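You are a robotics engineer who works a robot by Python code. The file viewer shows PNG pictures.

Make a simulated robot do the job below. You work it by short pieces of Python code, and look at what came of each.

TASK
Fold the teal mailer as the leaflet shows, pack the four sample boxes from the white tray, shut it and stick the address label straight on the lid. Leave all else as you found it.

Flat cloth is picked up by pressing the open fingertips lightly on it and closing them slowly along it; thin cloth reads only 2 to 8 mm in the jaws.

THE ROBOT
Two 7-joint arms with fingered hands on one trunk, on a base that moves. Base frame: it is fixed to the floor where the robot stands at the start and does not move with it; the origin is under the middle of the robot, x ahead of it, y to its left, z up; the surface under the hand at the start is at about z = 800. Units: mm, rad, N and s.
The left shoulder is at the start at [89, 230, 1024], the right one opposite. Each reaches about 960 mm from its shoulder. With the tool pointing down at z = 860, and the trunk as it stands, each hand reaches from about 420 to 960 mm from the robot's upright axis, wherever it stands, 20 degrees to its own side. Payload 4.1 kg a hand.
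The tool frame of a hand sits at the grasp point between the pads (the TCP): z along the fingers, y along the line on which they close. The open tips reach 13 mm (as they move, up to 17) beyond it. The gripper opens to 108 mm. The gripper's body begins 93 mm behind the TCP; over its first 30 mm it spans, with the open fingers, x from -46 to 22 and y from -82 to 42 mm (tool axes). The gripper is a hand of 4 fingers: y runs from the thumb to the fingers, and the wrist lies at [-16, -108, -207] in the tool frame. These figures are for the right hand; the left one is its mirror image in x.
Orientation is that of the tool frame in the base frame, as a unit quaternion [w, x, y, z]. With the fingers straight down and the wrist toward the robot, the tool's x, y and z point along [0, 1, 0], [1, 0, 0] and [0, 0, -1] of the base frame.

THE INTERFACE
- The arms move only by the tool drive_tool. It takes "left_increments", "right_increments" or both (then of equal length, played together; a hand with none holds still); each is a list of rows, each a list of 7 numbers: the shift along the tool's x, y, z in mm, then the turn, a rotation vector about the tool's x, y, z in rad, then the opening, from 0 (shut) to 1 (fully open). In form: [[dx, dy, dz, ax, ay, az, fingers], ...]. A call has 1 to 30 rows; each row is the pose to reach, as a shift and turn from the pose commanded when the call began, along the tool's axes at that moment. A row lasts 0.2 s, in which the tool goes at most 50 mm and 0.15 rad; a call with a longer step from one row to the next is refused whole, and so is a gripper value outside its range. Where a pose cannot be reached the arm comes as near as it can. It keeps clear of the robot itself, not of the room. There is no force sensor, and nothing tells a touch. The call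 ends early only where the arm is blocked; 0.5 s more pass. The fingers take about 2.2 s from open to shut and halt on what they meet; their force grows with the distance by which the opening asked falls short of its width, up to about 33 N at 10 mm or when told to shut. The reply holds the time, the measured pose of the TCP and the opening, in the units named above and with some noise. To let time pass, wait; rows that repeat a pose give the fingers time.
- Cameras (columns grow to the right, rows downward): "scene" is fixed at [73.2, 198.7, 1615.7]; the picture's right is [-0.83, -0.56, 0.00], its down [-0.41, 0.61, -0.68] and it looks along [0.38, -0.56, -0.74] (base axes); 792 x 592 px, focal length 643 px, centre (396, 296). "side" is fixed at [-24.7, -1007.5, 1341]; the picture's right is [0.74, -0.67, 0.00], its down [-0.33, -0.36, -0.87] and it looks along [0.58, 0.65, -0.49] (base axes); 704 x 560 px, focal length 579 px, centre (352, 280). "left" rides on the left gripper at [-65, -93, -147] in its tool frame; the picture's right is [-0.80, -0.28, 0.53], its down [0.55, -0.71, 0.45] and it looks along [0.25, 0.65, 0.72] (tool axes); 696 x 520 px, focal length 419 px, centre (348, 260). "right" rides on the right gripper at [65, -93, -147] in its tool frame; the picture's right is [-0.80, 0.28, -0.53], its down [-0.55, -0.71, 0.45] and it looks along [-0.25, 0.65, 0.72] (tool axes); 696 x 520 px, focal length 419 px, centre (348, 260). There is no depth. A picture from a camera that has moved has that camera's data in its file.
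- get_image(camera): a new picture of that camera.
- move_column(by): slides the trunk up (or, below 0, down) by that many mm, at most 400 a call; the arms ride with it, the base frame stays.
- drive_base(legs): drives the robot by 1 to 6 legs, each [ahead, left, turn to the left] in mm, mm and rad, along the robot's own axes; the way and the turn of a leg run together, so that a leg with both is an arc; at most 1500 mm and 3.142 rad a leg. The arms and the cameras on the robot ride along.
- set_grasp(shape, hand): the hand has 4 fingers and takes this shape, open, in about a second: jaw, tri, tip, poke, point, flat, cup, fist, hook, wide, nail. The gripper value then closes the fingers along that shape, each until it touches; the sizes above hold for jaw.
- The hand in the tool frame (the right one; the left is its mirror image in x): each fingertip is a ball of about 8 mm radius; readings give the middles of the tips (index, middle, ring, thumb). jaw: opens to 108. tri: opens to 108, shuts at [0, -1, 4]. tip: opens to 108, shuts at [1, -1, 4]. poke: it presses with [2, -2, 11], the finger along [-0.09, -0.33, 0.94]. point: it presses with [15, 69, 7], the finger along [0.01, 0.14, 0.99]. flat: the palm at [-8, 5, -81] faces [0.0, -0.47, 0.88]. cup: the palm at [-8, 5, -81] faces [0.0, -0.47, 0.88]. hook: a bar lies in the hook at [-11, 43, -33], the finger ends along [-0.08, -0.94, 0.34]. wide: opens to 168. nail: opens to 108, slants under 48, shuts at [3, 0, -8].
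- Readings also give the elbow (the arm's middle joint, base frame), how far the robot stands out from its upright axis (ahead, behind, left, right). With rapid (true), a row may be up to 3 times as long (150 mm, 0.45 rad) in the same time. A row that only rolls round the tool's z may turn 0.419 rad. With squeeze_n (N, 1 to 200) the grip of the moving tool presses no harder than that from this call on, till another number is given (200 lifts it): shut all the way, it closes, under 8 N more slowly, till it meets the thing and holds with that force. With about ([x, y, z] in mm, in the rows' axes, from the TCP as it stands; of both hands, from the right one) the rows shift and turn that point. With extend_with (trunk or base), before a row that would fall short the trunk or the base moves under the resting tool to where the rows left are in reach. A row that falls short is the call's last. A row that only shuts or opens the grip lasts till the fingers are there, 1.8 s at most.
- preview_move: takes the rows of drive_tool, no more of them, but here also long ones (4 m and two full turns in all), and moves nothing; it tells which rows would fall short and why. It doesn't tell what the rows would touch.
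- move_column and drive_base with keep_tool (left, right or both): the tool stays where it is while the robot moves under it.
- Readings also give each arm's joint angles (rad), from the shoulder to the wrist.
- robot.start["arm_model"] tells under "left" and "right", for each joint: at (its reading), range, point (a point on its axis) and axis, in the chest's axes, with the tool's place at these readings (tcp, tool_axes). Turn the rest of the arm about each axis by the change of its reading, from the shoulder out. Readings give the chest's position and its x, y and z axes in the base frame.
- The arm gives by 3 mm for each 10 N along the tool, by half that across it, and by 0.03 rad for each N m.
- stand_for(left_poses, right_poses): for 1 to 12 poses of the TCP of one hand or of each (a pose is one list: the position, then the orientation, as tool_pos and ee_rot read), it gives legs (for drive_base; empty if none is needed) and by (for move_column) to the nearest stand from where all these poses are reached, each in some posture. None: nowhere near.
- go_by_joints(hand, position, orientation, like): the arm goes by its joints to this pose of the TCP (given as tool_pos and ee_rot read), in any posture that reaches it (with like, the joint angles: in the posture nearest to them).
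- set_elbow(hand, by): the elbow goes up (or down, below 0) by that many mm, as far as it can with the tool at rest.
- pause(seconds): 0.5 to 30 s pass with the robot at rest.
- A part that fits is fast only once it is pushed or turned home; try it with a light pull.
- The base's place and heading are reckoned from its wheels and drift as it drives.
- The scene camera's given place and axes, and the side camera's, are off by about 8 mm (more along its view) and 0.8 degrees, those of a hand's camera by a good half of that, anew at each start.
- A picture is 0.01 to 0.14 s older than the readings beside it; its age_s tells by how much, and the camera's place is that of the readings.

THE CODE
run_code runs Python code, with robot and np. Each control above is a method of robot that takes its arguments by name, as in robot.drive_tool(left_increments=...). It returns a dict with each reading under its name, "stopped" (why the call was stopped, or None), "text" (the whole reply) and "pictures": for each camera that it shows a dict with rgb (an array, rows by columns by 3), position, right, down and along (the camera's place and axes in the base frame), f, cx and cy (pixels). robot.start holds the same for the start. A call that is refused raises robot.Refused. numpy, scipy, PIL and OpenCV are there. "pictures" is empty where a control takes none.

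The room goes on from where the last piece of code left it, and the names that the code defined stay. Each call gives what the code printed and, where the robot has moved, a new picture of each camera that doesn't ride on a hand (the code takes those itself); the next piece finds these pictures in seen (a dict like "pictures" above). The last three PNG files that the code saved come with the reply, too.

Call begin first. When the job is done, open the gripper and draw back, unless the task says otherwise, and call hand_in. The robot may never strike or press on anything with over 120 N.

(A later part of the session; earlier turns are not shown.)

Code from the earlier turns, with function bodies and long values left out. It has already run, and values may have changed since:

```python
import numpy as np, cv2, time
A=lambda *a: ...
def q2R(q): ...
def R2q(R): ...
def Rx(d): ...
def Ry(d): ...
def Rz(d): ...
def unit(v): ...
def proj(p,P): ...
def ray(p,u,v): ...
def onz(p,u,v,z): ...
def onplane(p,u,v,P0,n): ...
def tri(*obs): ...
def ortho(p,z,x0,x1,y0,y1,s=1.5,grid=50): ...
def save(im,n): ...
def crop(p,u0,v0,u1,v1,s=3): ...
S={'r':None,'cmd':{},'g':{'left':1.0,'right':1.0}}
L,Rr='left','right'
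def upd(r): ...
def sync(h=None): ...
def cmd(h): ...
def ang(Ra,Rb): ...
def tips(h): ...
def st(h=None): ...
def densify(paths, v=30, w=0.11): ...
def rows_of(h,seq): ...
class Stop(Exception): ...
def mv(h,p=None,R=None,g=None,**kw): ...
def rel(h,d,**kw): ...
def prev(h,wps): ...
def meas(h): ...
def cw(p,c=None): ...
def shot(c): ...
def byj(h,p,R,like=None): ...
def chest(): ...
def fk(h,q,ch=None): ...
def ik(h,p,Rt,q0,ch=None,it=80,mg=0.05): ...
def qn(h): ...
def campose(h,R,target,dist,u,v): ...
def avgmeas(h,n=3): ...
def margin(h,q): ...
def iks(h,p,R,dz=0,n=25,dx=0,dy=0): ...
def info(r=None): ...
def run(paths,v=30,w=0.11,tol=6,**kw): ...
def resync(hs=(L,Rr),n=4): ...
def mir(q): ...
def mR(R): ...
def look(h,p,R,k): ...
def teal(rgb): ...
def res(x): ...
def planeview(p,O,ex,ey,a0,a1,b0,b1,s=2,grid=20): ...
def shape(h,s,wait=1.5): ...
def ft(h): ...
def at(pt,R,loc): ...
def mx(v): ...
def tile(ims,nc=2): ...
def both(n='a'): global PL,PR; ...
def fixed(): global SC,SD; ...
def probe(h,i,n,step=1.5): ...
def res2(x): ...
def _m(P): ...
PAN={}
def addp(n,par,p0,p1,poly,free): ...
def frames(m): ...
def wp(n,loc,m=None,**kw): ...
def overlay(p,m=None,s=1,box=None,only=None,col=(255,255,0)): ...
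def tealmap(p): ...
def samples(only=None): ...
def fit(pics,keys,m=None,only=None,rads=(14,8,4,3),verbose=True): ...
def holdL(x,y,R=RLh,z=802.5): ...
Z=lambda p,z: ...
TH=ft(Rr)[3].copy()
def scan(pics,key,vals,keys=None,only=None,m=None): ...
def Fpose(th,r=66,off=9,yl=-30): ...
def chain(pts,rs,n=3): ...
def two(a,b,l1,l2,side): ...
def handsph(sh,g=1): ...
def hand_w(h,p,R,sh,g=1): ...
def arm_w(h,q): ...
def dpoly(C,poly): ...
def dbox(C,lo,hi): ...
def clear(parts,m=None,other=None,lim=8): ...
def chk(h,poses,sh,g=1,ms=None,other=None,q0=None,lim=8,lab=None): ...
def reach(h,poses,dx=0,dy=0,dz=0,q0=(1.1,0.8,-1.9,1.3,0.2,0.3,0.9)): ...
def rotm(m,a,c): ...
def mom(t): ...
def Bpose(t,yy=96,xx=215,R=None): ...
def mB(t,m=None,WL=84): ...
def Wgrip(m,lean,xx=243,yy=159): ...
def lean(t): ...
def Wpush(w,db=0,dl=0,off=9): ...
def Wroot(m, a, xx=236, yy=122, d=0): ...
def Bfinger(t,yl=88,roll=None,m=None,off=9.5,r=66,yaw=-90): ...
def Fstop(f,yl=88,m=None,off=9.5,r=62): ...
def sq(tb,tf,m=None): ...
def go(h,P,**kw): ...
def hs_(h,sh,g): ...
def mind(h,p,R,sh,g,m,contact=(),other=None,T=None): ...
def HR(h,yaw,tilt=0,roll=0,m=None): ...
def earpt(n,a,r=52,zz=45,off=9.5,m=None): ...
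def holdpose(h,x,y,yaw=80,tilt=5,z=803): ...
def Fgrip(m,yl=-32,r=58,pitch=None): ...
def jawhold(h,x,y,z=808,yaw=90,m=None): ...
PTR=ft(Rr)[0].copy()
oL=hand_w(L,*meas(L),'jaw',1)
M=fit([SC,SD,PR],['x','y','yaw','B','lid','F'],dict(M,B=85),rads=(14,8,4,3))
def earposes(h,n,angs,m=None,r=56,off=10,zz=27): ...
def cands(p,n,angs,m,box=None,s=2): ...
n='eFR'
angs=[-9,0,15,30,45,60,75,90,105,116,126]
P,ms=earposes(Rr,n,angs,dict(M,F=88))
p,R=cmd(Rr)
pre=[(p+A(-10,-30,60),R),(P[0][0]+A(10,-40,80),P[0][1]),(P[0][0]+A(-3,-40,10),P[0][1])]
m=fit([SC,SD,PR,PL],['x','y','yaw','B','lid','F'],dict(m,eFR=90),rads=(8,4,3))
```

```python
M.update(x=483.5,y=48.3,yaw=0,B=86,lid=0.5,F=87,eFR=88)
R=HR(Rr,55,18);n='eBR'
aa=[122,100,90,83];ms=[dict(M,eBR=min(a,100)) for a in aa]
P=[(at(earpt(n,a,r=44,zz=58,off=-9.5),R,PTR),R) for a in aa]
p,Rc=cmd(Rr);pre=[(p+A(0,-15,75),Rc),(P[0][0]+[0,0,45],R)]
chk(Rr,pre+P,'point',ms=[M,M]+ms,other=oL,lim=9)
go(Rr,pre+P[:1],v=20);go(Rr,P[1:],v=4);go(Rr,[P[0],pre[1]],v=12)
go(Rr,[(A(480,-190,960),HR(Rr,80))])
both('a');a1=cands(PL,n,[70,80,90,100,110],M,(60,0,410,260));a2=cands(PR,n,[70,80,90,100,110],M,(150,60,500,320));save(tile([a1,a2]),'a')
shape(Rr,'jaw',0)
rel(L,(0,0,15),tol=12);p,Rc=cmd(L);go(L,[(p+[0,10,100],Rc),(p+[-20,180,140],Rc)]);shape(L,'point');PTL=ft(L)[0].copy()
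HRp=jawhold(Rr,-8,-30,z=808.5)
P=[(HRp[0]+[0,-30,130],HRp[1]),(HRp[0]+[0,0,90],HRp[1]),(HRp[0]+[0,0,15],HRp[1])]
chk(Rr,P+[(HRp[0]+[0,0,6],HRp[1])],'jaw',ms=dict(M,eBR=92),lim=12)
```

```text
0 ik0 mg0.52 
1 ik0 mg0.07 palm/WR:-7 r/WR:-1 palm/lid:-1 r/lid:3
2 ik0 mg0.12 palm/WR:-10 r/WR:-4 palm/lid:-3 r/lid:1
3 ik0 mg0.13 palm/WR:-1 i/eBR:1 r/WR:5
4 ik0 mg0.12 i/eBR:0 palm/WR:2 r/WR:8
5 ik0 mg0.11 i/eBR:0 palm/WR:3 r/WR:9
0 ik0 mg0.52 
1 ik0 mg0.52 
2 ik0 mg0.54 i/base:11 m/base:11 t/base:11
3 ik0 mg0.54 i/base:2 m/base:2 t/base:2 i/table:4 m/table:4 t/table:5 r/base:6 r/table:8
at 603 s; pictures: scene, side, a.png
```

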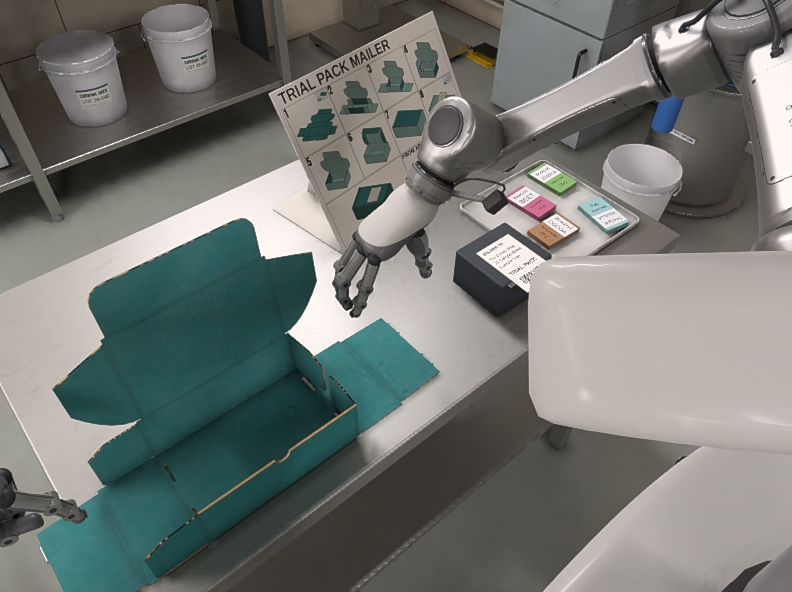

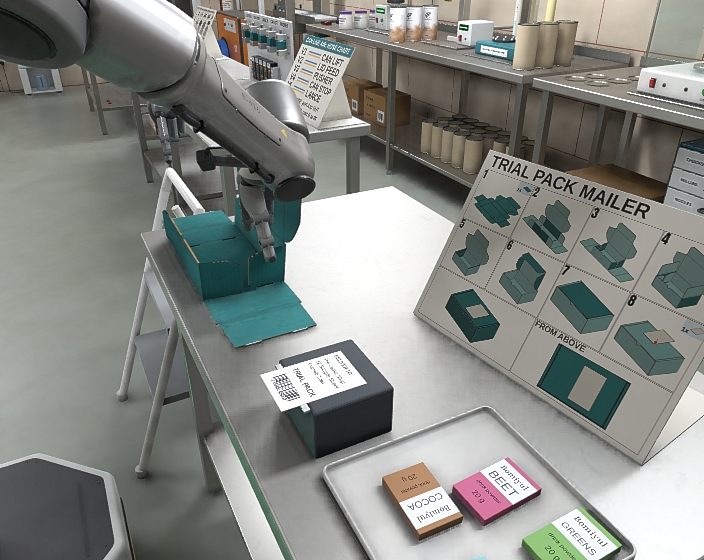

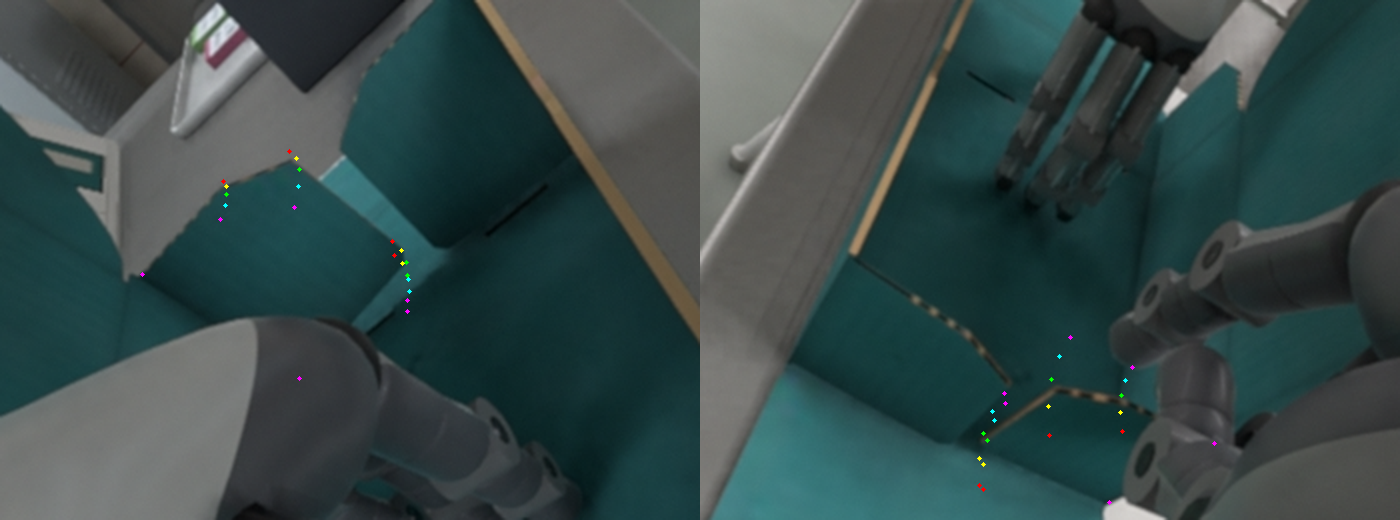

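```python
M['eBR']=86
go(Rr,P);mv(Rr,HRp[0],v=5,tol=12);st(Rr)
fixed();both('a');M=fit([SC,SD,PR,PL],['x','y','yaw','B','lid','F','eBL','eFL'],rads=(8,4,3))
oR=hand_w(Rr,*meas(Rr),'jaw',1)
n='eBL';angs=[-9,0,15,30,45,60,75,90,105,116,127]
P,ms=earposes(L,n,angs,dict(M,B=87));P[0]=earposes(L,n,[-9],M)[0][0];ms[0]=M
pre=[(P[0][0]+A(-30,55,60),P[0][1]),(P[0][0]+A(0,45,0),P[0][1])]
chk(L,pre+P,'point',ms=[M,M]+ms,other=oR,lim=9);print(prev(L,pre+P)[:200])
```

```text
right pos [476.6  20.1 813.4] err [1.1 1.8 4.9] aerr 0.020 gap 104.8 q [1.37, 0.73, -2.01, 1.49, -0.49, 0.35, 1.66] t 607.1
{'x': 483.7, 'y': 48.3, 'yaw': -0.0, 'B': 84.2, 'lid': 0.7, 'F': 87.6, 'eBL': 1.2, 'eFL': -1.6} n [257, 240, 45, 147] med 0.70
0 ik0 mg0.76 
1 ik0 mg0.75 
2 ik0 mg0.75 i/eBL:7
3 ik0 mg0.76 i/eBL:-1
4 ik0 mg0.77 i/eBL:1
5 ik0 mg0.79 i/eBL:1
6 ik0 mg0.79 i/eBL:1
7 ik0 mg0.80 i/eBL:1
8 ik0 mg0.79 i/eBL:1
9 ik0 mg0.75 i/eBL:1
10 ik0 mg0.69 i/eBL:1
11 ik0 mg0.66 i/eBL:1
12 ik0 mg0.65 i/eBL:1
every row is in reach
left fingertips at the last pose, as now bent (base frame): [[532.0, -1.0, 840.0], [524.0, 85.0, 891.0], [536.0, 94.0, 900.0], [521.0, 36.0, 863.0]]
at 607 s; pictures: scene, side, a.png
```

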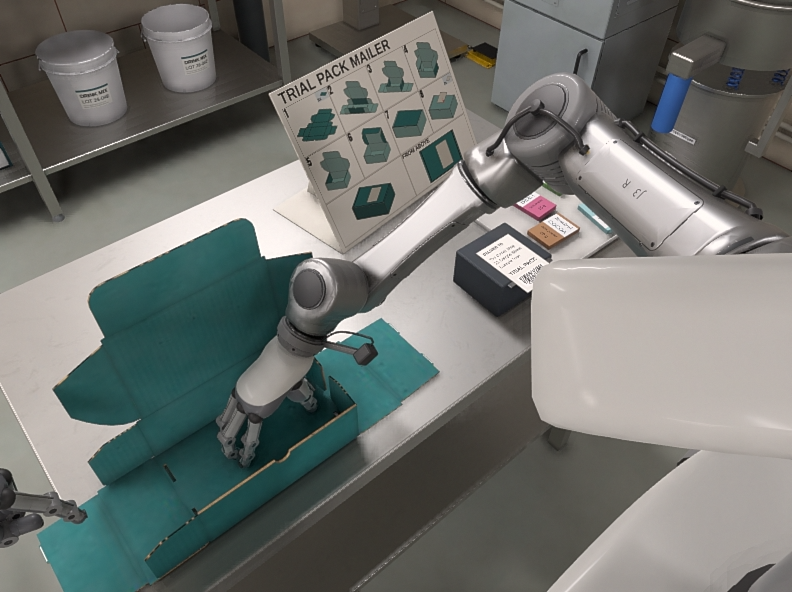

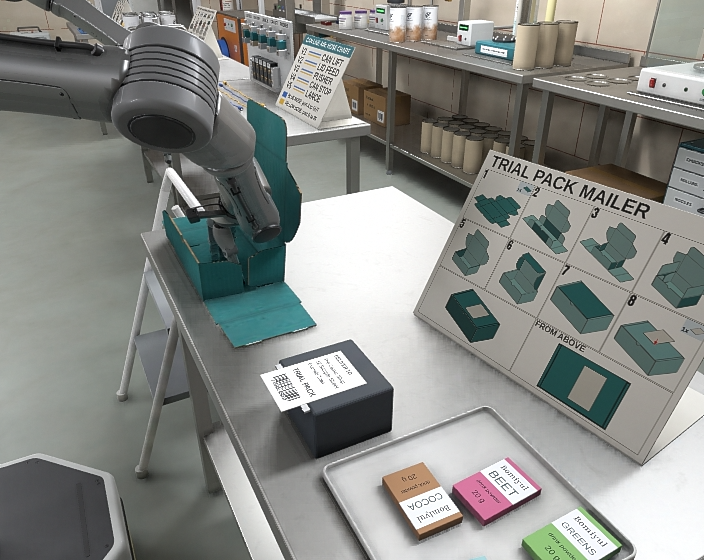

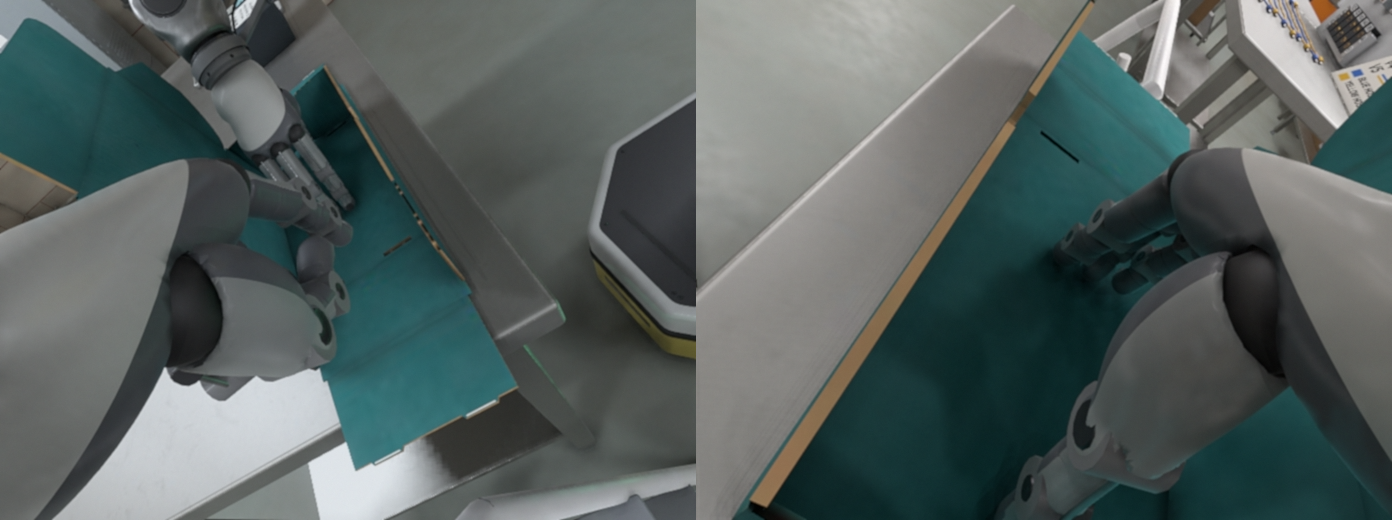

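```python
def still(m0):
    fixed();m=fit([SC,SD],['x','y','yaw','B','lid','F'],m0,rads=(8,4,3))
    assert abs(m['x']-M['x'])<5 and abs(m['y']-M['y'])<5 and abs(m['yaw']-M['yaw'])<2
    return m
M.update(eBL=0,eFL=0)
go(L,pre+P[:1],v=20);go(L,P[1:5],v=5,w=0.06);still(dict(ms[4],B=90))
go(L,P[5:],v=5,w=0.06)
run({L:earposes(L,n,[110,95,80,65],dict(M,B=88),off=11)[0]},v=10)
M['eBL']=90;m=still(dict(M,B=87));M['B']=m['B'];a1=cands(shot(L),n,[70,80,90,100,110],M,(200,60,550,320))
n='eFL';angs=[-9,0,15,30,45,60,75,90,105,116,127]
P,ms=earposes(L,n,angs,dict(M,F=88));P[0]=earposes(L,n,[-9],M)[0][0];ms[0]=M
p,R=cmd(L)
pre=[(p+A(-10,30,60),R),(P[0][0]+A(10,40,80),P[0][1]),(P[0][0]+A(-3,40,10),P[0][1])]
chk(L,pre+P,'point',ms=[M,M,M]+ms,other=oR,lim=0)
go(L,pre+P[:1],v=20);go(L,P[1:5],v=5,w=0.06);still(ms[4])
go(L,P[5:],v=5,w=0.06)
run({L:earposes(L,n,[110,95,80,65],dict(M,F=88),off=11)[0]},v=10)
M['eFL']=90
p,R=cmd(L);go(L,[(p+A(0,30,50),R),(A(470,300,960),HR(L,70))])
m=still(M);both('a');a2=cands(PL,n,[70,80,90,100,110],m,(250,60,600,320));a3=cands(PL,'eBL',[70,80,90,100,110],m,(250,60,600,320));save(tile([a1,a2,a3]),'b')
```

```text
{'x': 484.0, 'y': 48.7, 'yaw': -0.0, 'B': 92.0, 'lid': 1.0, 'F': 88.1} n [239, 229] med 0.51
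{'x': 483.9, 'y': 48.9, 'yaw': 0.0, 'B': 86.1, 'lid': 1.3, 'F': 88.1} n [245, 240] med 0.51
0 ik0 mg0.77 
1 ik0 mg0.27 
2 ik0 mg0.40 
3 ik0 mg0.38 
4 ik0 mg0.40 i/eFL:-0
5 ik0 mg0.47 
6 ik0 mg0.54 
7 ik0 mg0.61 
8 ik0 mg0.66 
9 ik0 mg0.73 
10 ik0 mg0.78 
11 ik0 mg0.82 
12 ik0 mg0.82 
13 ik0 mg0.82 
{'x': 484.1, 'y': 48.5, 'yaw': -0.0, 'B': 86.0, 'lid': 1.4, 'F': 89.4} n [237, 222] med 0.50
{'x': 484.1, 'y': 48.9, 'yaw': -0.0, 'B': 86.3, 'lid': 0.9, 'F': 88.4} n [257, 229] med 0.50
at 638 s; pictures: scene, side, a.png, b.png
```

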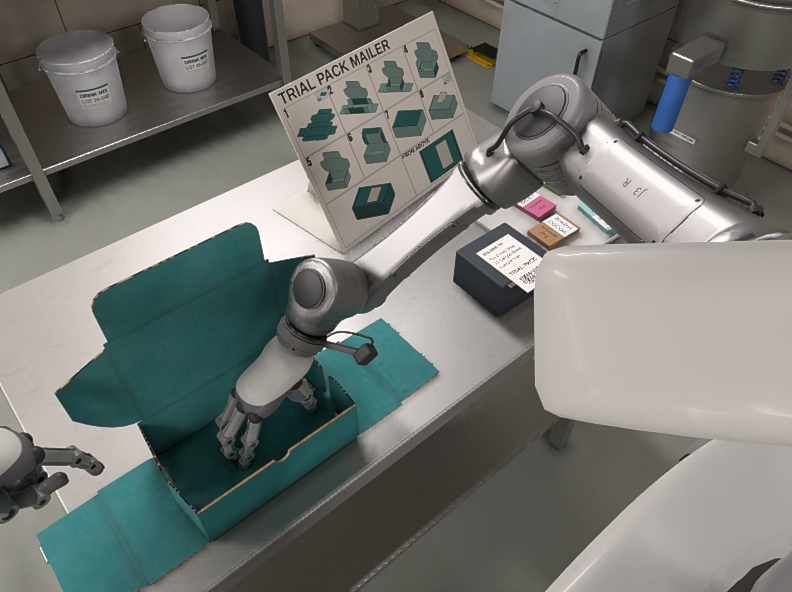

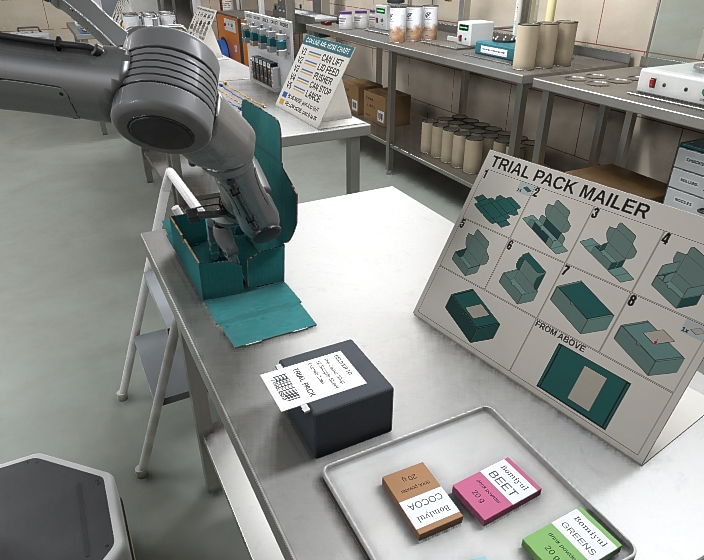

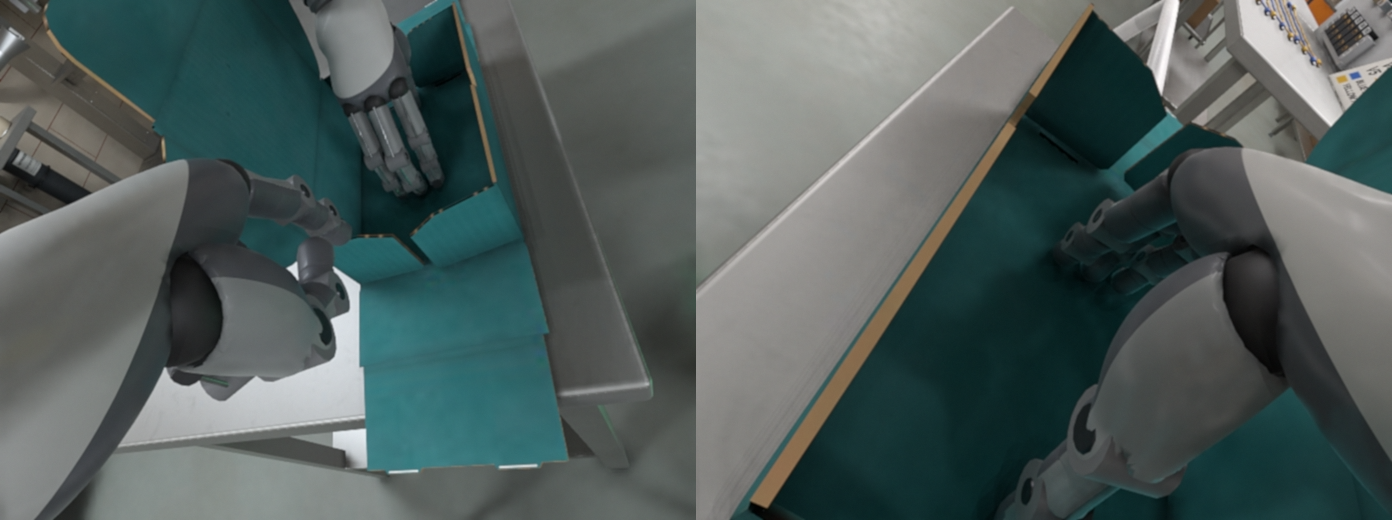

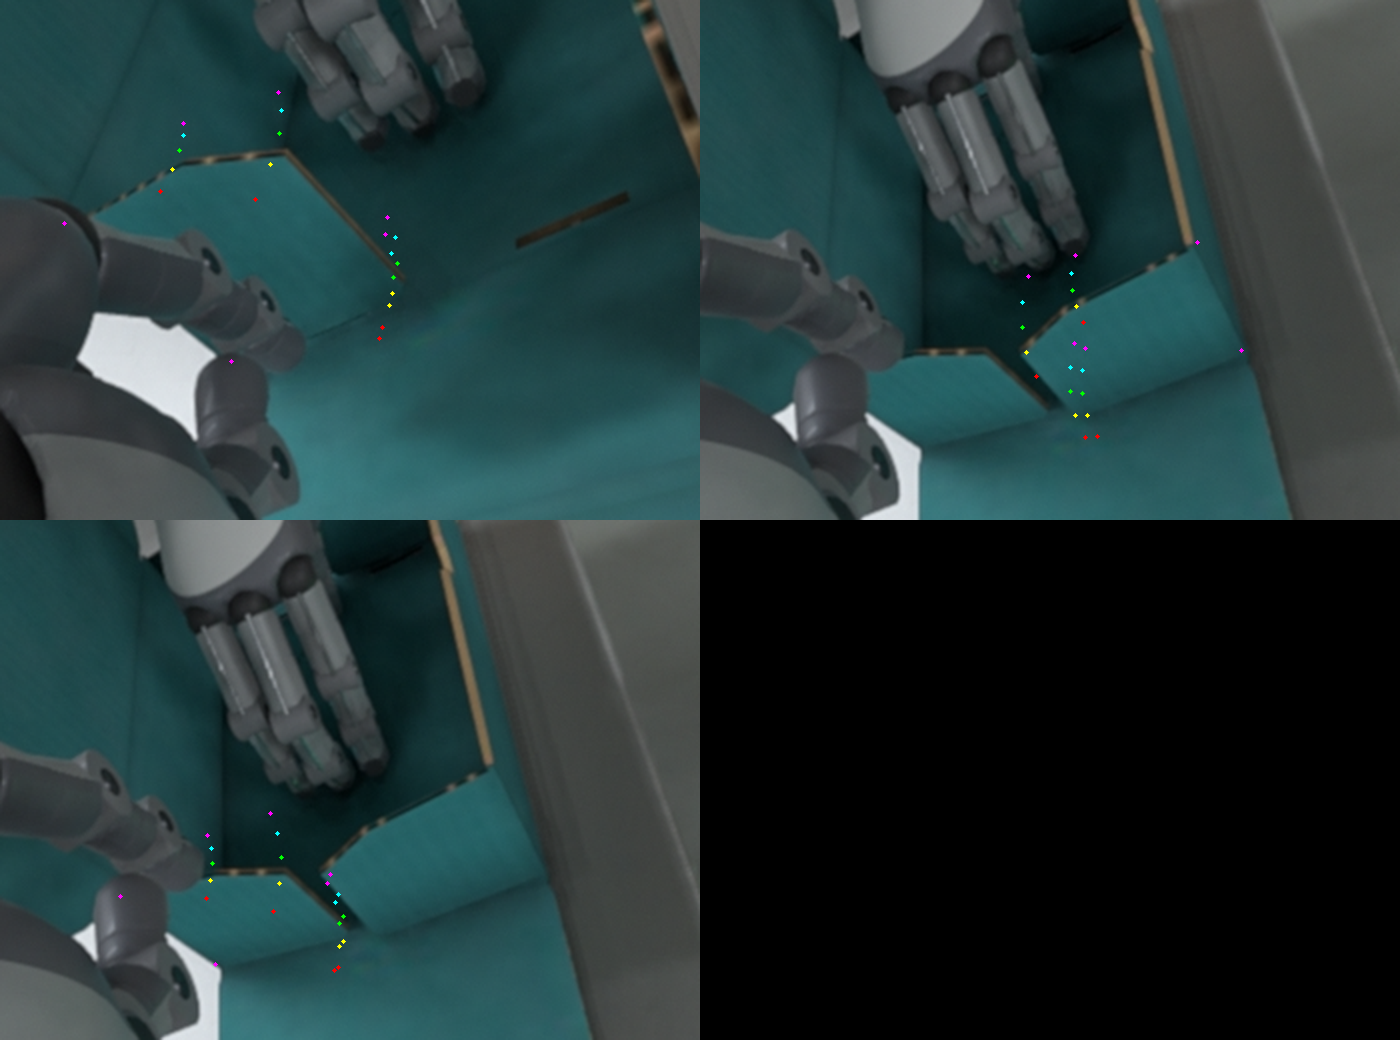

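```python
import inspect,os
M.update(eFL=80,eBL=84,F=88,B=86)
print(M)
fixed()
both('a')
print(info())
print(os.getcwd(), sorted(os.listdir('.'))[:60])
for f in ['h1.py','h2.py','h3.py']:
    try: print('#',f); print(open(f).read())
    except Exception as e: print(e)
```

```text
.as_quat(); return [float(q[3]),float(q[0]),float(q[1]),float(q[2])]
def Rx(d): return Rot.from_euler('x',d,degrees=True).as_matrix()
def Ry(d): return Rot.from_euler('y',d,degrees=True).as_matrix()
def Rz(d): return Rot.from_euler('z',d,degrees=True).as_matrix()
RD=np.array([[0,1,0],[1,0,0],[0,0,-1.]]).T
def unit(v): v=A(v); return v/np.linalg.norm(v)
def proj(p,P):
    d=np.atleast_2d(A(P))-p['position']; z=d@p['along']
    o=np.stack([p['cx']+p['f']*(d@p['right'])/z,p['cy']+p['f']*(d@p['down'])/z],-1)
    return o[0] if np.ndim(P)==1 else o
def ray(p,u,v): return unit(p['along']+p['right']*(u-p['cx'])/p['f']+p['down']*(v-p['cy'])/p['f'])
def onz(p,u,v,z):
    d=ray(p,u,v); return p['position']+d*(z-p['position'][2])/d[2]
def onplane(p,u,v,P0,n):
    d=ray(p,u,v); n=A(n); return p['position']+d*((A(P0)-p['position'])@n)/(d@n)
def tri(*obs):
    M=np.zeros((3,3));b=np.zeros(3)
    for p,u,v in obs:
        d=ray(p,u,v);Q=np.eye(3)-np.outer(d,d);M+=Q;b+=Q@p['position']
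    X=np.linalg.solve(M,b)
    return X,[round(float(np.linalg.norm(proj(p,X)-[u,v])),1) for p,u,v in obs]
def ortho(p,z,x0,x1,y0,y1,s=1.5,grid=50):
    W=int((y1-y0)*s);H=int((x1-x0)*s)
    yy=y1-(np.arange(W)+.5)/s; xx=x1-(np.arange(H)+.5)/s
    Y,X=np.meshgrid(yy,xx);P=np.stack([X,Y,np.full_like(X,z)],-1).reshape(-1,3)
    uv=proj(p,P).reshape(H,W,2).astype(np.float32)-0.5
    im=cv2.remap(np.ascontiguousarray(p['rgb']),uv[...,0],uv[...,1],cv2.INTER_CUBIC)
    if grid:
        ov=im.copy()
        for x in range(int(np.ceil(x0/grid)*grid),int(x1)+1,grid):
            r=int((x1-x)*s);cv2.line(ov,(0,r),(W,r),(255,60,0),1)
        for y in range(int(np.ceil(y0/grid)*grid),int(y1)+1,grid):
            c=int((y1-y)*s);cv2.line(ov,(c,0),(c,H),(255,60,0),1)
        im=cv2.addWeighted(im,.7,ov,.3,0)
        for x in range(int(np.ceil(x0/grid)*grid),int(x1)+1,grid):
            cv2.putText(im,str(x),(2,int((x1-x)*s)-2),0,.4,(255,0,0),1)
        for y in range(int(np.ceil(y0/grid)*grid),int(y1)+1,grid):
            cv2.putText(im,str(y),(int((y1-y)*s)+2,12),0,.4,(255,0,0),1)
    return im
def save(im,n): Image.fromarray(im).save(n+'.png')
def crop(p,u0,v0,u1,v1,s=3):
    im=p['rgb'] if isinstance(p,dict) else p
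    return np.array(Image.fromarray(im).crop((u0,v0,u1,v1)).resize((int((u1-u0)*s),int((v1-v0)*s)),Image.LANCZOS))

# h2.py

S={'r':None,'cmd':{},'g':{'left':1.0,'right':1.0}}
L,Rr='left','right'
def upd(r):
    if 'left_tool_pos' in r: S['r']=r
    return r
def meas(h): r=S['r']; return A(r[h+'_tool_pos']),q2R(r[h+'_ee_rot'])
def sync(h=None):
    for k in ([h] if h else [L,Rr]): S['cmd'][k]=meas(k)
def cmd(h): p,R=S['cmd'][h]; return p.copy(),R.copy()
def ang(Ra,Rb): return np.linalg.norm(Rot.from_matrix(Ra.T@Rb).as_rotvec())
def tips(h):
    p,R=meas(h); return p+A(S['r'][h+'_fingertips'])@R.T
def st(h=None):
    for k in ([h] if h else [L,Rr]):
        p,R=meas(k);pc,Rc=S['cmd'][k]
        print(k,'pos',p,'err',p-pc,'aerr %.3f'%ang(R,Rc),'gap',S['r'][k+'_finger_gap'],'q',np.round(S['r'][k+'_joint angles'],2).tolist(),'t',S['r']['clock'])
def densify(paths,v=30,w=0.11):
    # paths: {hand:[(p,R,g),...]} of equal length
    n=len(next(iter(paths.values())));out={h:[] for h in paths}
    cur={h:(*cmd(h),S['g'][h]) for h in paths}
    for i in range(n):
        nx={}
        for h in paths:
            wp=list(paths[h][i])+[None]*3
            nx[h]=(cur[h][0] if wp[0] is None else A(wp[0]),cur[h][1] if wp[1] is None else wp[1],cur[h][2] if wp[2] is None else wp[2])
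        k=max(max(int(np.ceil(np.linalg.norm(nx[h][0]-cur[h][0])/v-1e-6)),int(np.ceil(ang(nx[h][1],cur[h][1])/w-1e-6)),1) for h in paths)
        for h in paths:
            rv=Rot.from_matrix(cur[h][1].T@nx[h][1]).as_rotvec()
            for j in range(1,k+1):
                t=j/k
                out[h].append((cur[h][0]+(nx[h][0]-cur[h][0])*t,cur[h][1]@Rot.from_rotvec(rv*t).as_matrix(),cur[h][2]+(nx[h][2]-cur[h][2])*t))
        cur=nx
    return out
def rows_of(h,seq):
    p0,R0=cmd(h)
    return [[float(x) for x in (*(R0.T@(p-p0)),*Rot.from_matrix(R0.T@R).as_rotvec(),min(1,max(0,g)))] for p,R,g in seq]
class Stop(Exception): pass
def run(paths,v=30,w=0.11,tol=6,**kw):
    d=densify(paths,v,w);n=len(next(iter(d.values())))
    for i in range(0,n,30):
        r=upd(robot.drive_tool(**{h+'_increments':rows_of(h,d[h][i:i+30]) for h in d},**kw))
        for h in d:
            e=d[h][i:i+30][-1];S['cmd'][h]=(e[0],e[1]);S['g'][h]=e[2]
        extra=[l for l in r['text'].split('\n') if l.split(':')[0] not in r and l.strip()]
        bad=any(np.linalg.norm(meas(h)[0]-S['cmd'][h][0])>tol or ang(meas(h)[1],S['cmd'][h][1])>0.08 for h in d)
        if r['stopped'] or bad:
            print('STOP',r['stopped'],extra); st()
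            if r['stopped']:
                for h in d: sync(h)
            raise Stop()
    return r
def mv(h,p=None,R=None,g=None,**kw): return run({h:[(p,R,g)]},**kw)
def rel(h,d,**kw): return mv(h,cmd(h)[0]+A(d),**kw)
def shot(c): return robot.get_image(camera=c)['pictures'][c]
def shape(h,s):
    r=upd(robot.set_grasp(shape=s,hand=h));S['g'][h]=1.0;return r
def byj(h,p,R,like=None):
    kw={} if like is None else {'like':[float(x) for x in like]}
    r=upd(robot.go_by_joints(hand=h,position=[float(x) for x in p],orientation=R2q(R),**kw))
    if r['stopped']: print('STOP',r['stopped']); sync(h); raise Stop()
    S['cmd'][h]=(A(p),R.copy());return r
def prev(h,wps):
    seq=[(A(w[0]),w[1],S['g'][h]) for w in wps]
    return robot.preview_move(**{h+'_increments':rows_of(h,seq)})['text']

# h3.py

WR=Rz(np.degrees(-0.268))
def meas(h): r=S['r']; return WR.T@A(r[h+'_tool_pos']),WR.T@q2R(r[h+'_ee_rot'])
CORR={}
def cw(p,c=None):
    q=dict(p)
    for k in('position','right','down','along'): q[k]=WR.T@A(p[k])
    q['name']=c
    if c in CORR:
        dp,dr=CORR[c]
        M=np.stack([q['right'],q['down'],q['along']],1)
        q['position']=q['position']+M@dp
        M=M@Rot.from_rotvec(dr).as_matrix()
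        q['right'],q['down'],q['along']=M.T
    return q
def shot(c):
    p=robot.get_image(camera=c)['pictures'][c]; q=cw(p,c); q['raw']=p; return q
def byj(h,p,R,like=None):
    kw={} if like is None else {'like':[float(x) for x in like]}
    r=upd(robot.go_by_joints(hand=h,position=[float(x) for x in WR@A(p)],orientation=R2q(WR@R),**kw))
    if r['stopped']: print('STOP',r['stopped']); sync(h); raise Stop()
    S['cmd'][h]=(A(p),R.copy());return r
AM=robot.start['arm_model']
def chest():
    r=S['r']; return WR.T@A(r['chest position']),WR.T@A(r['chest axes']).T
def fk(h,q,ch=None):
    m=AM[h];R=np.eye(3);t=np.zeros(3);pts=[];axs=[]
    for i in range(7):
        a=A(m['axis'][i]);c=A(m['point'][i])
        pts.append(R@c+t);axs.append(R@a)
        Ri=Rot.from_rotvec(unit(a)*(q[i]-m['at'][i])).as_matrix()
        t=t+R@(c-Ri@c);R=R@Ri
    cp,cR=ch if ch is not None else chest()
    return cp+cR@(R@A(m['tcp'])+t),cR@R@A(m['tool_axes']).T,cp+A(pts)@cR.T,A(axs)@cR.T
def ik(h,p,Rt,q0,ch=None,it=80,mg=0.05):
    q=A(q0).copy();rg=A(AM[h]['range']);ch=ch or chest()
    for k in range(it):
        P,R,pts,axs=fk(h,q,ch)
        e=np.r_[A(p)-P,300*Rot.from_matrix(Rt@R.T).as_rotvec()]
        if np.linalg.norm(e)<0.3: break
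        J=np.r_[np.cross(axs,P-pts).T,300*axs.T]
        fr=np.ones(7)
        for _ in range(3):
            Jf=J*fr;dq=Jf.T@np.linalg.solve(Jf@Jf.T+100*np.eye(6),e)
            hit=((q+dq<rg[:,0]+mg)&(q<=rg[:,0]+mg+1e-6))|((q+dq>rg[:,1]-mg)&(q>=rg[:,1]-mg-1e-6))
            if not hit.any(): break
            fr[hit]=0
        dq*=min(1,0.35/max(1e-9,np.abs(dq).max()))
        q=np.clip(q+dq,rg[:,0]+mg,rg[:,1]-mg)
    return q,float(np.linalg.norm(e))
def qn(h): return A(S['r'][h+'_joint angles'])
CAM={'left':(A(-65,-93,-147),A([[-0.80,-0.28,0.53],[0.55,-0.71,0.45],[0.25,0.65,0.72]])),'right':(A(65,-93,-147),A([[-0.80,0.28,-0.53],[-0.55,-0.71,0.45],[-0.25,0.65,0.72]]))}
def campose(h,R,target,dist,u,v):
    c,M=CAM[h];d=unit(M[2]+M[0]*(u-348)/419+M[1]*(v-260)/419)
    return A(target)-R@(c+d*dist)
at 638 s; pictures: a.png
```

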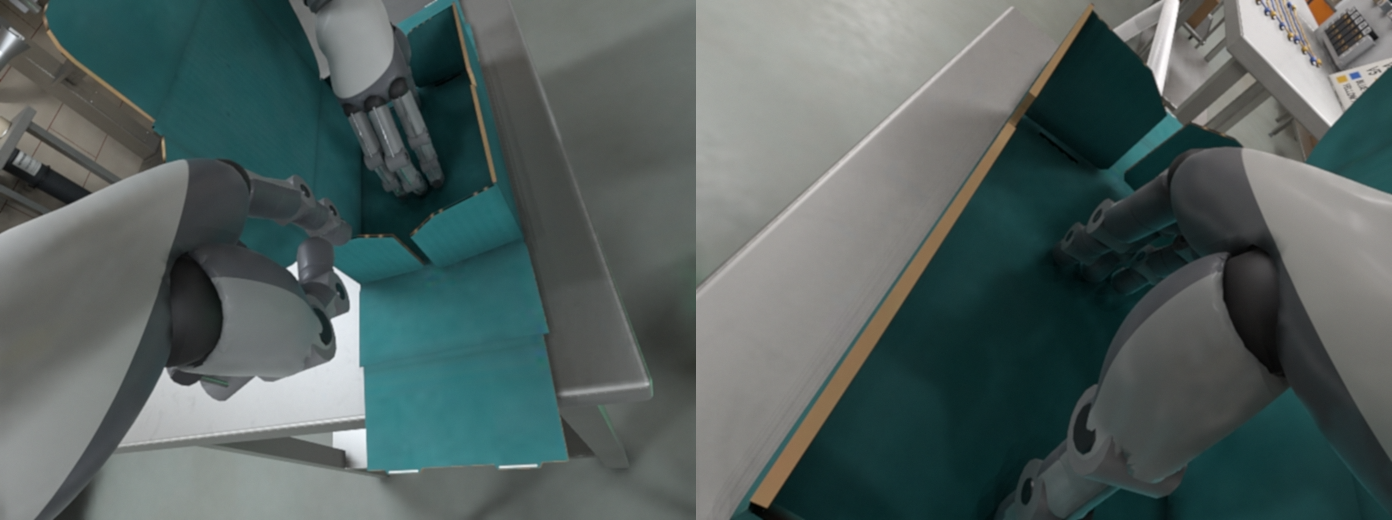

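```python
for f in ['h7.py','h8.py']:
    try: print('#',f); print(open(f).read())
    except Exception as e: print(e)
print(M)
info(); st()
print(S['r']['text'])
save(SC['rgb'],'sc'); save(SD['rgb'],'sd')
```

```text
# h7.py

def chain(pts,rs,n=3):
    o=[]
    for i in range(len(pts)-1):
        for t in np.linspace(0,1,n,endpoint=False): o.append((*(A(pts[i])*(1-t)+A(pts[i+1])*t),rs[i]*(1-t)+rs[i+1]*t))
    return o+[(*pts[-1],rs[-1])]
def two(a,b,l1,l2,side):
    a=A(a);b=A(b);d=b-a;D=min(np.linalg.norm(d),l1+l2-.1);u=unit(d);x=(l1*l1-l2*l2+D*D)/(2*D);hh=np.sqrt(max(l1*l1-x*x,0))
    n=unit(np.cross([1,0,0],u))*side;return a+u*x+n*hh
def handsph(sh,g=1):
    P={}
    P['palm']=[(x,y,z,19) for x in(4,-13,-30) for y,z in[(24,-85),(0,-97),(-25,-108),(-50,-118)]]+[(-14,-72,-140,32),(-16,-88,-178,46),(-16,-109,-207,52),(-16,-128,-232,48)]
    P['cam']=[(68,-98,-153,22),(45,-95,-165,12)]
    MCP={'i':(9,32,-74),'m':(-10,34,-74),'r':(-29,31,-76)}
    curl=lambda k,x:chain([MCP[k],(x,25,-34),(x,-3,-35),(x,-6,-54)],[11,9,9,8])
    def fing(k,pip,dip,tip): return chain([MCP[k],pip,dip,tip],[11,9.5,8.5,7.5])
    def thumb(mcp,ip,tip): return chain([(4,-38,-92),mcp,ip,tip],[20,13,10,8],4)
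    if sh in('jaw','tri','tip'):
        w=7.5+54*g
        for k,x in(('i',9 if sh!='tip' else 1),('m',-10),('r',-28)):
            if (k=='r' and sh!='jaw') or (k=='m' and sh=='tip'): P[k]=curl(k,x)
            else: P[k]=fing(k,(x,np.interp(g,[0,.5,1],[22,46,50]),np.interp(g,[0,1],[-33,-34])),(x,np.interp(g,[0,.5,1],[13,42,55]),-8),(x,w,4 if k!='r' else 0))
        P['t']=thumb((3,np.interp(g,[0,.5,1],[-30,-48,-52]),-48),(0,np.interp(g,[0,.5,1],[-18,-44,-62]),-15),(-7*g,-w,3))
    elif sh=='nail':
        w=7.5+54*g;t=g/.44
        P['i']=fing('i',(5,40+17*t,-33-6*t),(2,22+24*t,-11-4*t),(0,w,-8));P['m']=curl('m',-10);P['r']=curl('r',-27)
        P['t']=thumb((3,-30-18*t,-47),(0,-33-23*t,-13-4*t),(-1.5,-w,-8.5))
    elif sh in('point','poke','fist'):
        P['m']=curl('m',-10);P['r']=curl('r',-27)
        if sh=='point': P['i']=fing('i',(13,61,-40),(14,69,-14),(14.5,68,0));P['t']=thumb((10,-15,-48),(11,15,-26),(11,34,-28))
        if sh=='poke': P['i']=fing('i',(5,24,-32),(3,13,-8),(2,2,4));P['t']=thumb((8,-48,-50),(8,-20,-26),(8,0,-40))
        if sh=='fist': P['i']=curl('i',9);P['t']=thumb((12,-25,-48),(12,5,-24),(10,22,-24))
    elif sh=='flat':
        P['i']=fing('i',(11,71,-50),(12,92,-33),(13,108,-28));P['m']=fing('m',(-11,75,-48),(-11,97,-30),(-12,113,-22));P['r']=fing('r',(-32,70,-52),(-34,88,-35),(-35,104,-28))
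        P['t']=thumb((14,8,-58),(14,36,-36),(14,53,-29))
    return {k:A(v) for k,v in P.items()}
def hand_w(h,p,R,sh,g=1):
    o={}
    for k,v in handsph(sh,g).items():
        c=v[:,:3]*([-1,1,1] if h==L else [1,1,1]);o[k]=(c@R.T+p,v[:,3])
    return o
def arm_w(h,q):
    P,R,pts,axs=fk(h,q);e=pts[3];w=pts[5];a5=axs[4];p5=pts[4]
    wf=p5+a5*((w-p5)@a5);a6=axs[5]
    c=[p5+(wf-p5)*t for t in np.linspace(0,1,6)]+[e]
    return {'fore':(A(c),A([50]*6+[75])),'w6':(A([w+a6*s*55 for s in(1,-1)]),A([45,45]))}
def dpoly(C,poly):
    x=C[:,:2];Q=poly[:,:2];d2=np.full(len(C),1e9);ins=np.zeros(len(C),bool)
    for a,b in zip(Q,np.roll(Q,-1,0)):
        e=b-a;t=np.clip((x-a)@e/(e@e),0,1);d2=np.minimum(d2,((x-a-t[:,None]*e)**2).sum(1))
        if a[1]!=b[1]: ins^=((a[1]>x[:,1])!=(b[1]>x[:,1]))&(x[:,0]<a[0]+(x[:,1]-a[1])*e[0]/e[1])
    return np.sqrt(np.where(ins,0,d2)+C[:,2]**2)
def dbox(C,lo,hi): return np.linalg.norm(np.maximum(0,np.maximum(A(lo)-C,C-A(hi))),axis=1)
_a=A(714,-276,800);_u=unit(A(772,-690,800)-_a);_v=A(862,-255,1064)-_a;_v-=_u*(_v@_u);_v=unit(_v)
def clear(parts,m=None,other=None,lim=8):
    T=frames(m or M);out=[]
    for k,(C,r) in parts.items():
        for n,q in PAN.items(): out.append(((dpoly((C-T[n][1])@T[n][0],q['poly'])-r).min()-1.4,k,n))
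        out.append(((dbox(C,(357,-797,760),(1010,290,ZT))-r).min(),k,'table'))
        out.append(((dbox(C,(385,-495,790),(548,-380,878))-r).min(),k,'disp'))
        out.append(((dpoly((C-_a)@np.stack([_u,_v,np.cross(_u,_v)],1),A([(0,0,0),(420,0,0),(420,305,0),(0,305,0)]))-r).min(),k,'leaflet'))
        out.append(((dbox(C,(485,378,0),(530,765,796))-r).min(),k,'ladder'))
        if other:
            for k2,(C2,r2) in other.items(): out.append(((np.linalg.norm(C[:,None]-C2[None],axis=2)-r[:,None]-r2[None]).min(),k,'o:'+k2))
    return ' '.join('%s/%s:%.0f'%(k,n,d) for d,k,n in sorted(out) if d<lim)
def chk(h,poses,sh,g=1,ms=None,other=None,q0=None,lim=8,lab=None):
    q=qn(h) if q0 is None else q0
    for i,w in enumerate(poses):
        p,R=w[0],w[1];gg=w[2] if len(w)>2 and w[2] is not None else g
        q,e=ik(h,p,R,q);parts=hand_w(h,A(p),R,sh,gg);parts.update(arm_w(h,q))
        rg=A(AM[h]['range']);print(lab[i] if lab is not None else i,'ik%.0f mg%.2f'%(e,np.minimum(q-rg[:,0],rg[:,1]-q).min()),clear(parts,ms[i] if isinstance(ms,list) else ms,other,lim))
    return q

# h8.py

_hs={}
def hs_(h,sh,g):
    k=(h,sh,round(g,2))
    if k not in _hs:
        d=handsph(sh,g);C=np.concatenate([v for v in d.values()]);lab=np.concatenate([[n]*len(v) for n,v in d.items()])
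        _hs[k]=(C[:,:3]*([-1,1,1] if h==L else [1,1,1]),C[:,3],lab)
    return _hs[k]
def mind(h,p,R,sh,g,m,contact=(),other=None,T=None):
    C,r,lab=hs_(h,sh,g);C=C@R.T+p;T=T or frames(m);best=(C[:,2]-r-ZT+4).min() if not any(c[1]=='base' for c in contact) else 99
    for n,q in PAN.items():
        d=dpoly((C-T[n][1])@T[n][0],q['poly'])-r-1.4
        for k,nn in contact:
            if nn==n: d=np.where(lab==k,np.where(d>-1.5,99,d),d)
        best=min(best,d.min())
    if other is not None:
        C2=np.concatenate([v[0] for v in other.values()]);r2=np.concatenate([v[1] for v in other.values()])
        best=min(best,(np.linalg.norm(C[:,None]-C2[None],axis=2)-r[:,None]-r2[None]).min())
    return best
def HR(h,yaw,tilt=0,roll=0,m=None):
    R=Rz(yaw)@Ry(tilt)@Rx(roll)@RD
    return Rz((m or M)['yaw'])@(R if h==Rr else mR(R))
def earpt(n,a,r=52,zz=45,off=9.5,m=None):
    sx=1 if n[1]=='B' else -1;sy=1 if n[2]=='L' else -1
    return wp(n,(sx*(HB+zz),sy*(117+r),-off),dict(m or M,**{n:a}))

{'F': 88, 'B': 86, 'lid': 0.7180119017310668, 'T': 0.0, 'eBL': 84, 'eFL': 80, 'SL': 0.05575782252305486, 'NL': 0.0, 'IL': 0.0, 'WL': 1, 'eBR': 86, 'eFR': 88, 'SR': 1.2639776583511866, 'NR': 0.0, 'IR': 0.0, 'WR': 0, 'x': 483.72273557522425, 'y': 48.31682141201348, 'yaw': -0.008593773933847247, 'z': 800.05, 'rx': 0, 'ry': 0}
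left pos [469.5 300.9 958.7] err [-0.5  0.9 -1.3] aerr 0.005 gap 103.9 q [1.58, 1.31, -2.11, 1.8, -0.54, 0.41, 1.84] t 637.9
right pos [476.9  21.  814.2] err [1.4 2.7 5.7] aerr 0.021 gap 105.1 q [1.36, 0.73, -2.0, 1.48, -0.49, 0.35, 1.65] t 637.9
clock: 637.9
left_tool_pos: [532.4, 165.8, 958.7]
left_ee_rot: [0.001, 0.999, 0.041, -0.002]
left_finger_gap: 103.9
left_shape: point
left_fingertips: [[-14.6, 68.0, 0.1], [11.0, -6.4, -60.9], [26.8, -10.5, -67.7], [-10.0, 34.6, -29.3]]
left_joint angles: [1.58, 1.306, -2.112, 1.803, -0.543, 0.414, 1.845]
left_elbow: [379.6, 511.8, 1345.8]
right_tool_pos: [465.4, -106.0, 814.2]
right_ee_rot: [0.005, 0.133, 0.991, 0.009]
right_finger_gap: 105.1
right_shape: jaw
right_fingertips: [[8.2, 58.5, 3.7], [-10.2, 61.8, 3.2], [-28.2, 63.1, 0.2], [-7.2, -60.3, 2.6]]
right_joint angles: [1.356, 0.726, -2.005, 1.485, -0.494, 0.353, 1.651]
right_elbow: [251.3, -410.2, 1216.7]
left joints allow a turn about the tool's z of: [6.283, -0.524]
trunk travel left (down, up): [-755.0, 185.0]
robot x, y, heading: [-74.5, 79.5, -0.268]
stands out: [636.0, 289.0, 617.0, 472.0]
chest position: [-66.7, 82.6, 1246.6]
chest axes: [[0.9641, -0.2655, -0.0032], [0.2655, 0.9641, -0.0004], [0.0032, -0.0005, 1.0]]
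at 638 s; pictures: sc.png, sd.png
```

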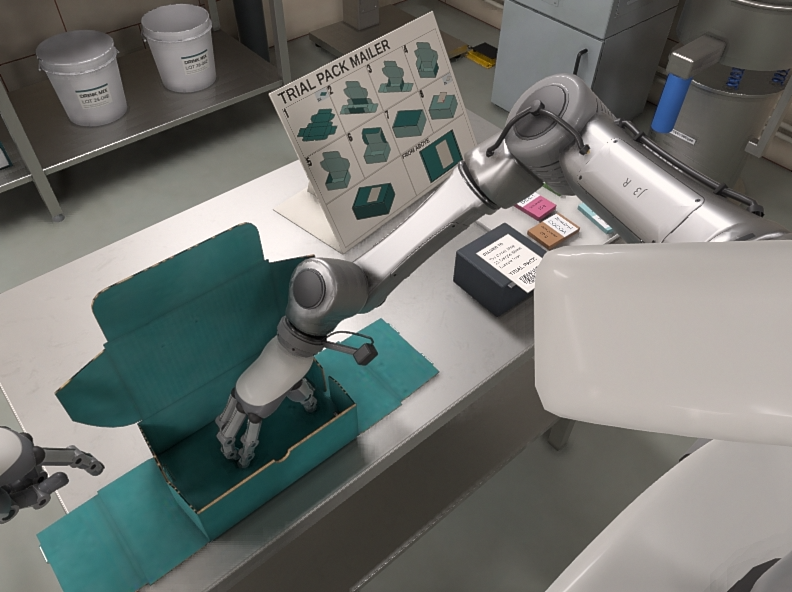

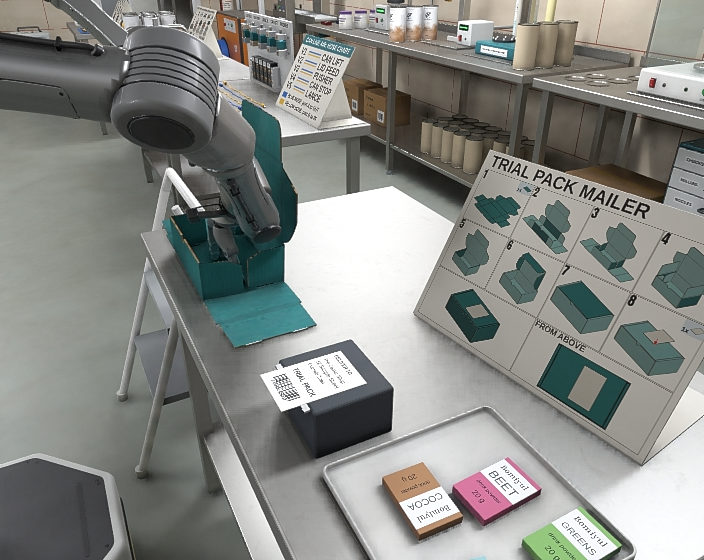

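```python
m=fit([PL,SC],['x','y','yaw'],M,only=['SL','IL','SR','IR'],rads=(6,4,3))
def Mo(t): return t if t<25.6 else 25.6+0.21*(t-25.6)
def Minv(m_): return m_ if m_<25.6 else 25.6+(m_-25.6)/0.21
def chainang(s,r=58):
    a=b=0
    for i in range(30):
        F=Mo(s)/(r+6*np.cos(np.radians(b))+79*np.cos(np.radians(a+b)))
        b=Minv(F*r);a=Minv(F*(r+6*np.cos(np.radians(b))))
    return a,b
def sidem(sd,s,a,b,m=None): return dict(m or M,**{'S'+sd:s,'N'+sd:a,'I'+sd:b})
print('TH',TH)
THL=A(1.5,-31,-8.7)
def stage1(sd,h,xl=-15,r=61,yaw=90,t0=-32,t1=15):
    sg=1 if sd=='L' else -1;P=[];ms=[]
    sts=[(s,*chainang(s)) for s in (0,5,10,17,25,35,45,55,65,75,83,90)]+[(91,a+2,a-2) for a in (25,31,37,43,49)]
    for s,a,b in sts:
        mm=sidem(sd,s,a,b);ph=s+a+b
        if s>60: mm.update({'eF'+sd:90,'eB'+sd:90})
        R=HR(h,yaw,np.interp(ph,[0,30,150],[t0,t0,t1]))
        pt=wp('I'+sd,(xl,sg*(205+r),-9.5),mm)
        P.append((at(pt,R,THL if h==L else mx(THL)),R));ms.append(mm)
    return P,ms,sts
oth=hand_w(Rr,*meas(Rr),'jaw',1);oth.update(arm_w(Rr,qn(Rr)))
P,ms,sts=stage1('L',L)
pre=[(P[0][0]+A(0,32,60),P[0][1]),(P[0][0]+A(0,32,-5),P[0][1]),(P[0][0]+A(0,0,-5),P[0][1])]
q=chk(L,pre+P,'nail',0.42,ms=[M]*3+ms,other=oth,lab=['p']*3+[np.round(s) for s in sts])
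print(np.round(q,2)); print([np.round(p[0]) for p in pre+P])
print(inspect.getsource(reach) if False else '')
```

```text
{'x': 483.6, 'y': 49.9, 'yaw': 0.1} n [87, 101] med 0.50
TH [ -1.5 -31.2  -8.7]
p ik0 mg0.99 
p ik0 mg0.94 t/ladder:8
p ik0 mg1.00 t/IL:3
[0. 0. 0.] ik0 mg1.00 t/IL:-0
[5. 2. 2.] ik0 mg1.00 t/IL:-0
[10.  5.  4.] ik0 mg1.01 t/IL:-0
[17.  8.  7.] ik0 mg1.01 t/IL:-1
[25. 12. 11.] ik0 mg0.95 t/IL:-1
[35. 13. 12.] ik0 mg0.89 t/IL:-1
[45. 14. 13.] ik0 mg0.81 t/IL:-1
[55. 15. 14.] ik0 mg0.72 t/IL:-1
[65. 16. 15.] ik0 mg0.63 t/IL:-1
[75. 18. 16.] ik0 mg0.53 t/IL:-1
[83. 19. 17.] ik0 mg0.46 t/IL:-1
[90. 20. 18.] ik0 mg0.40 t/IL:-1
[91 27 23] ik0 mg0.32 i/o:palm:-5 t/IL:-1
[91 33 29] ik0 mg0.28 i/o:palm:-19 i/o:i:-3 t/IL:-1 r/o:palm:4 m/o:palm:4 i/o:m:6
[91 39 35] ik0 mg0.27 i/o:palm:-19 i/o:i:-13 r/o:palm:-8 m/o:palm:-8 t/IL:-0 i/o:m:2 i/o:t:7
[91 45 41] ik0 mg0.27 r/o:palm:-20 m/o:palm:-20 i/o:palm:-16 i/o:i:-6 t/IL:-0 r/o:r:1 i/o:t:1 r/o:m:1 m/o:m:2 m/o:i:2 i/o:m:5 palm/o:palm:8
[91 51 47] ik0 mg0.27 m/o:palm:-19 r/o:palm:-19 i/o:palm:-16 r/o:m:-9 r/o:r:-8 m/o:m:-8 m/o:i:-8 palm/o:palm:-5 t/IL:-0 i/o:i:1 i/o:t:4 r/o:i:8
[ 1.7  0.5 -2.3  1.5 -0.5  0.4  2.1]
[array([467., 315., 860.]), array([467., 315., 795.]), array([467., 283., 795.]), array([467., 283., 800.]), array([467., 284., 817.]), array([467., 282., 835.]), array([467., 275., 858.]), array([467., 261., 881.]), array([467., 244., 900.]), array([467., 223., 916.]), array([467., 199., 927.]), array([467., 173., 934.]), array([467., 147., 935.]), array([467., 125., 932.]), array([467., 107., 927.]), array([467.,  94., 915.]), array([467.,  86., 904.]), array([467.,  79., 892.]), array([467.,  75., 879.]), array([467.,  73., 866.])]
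at 638 s; pictures: none, as the robot has not moved
```

```python
M.update(x=483.7,y=49.3,yaw=0.)
P,ms,sts=stage1('L',L,t1=-2)
P,ms,sts=P[:12],ms[:12],sts[:12]
pre=[(P[0][0]+A(0,30,60),P[0][1]),(P[0][0]+A(0,30,-5),P[0][1]),(P[0][0]+A(0,0,-5),P[0][1])]
q=chk(L,pre+P,'nail',0.42,ms=[M]*3+ms,other=oth,lab=['p']*3+[np.round(s) for s in sts])
go(L,[(A(468,325,950),P[0][1],None)])
shape(L,'nail',1.0); mv(L,g=0.42); upd(robot.pause(seconds=1.0)); print(ft(L))
go(L,[(p,R,None) for p,R in pre[:2]])
st(L); PL0=shot(L)
go(L,[(p,R,None) for p,R in pre[2:]+P[:5]])
st(); both('a'); fixed()
save(tile([overlay(PL0,M),overlay(PL,ms[4])]),'a')
```

```text
p ik0 mg0.99 
p ik0 mg0.94 
p ik0 mg1.00 t/IL:3
[0. 0. 0.] ik0 mg1.00 t/IL:-0
[5. 2. 2.] ik0 mg1.00 t/IL:-0
[10.  5.  4.] ik0 mg1.01 t/IL:-0
[17.  8.  7.] ik0 mg1.01 t/IL:-1
[25. 12. 11.] ik0 mg0.98 t/IL:-1
[35. 13. 12.] ik0 mg0.94 t/IL:-1
[45. 14. 13.] ik0 mg0.88 t/IL:-1
[55. 15. 14.] ik0 mg0.84 t/IL:-1
[65. 16. 15.] ik0 mg0.78 t/IL:-1
[75. 18. 16.] ik0 mg0.72 t/IL:-1
[83. 19. 17.] ik0 mg0.66 t/IL:-1
[90. 20. 18.] ik0 mg0.61 t/IL:-1
[[  0.6  29.8  -6.7]
 [ 10.1  -4.1 -50.9]
 [ 27.1  -7.4 -60.4]
 [  2.4 -30.5  -8.5]]
left pos [469.2 315.7 793.4] err [ 2.   1.3 -1.2] aerr 0.005 gap 44.3 q [0.82, 1.02, -1.64, 1.17, 0.0, 1.07, 0.78] t 646.5
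left pos [468.  262.4 882. ] err [ 0.8 -0.2 -0.1] aerr 0.006 gap 46.3 q [0.97, 1.15, -1.63, 1.51, -0.1, 0.82, 1.0] t 648.0
right pos [476.6  21.1 813.9] err [1.1 2.8 5.4] aerr 0.023 gap 103.5 q [1.35, 0.72, -2.0, 1.48, -0.49, 0.35, 1.65] t 648.0
at 648 s; pictures: scene, side, a.png
```

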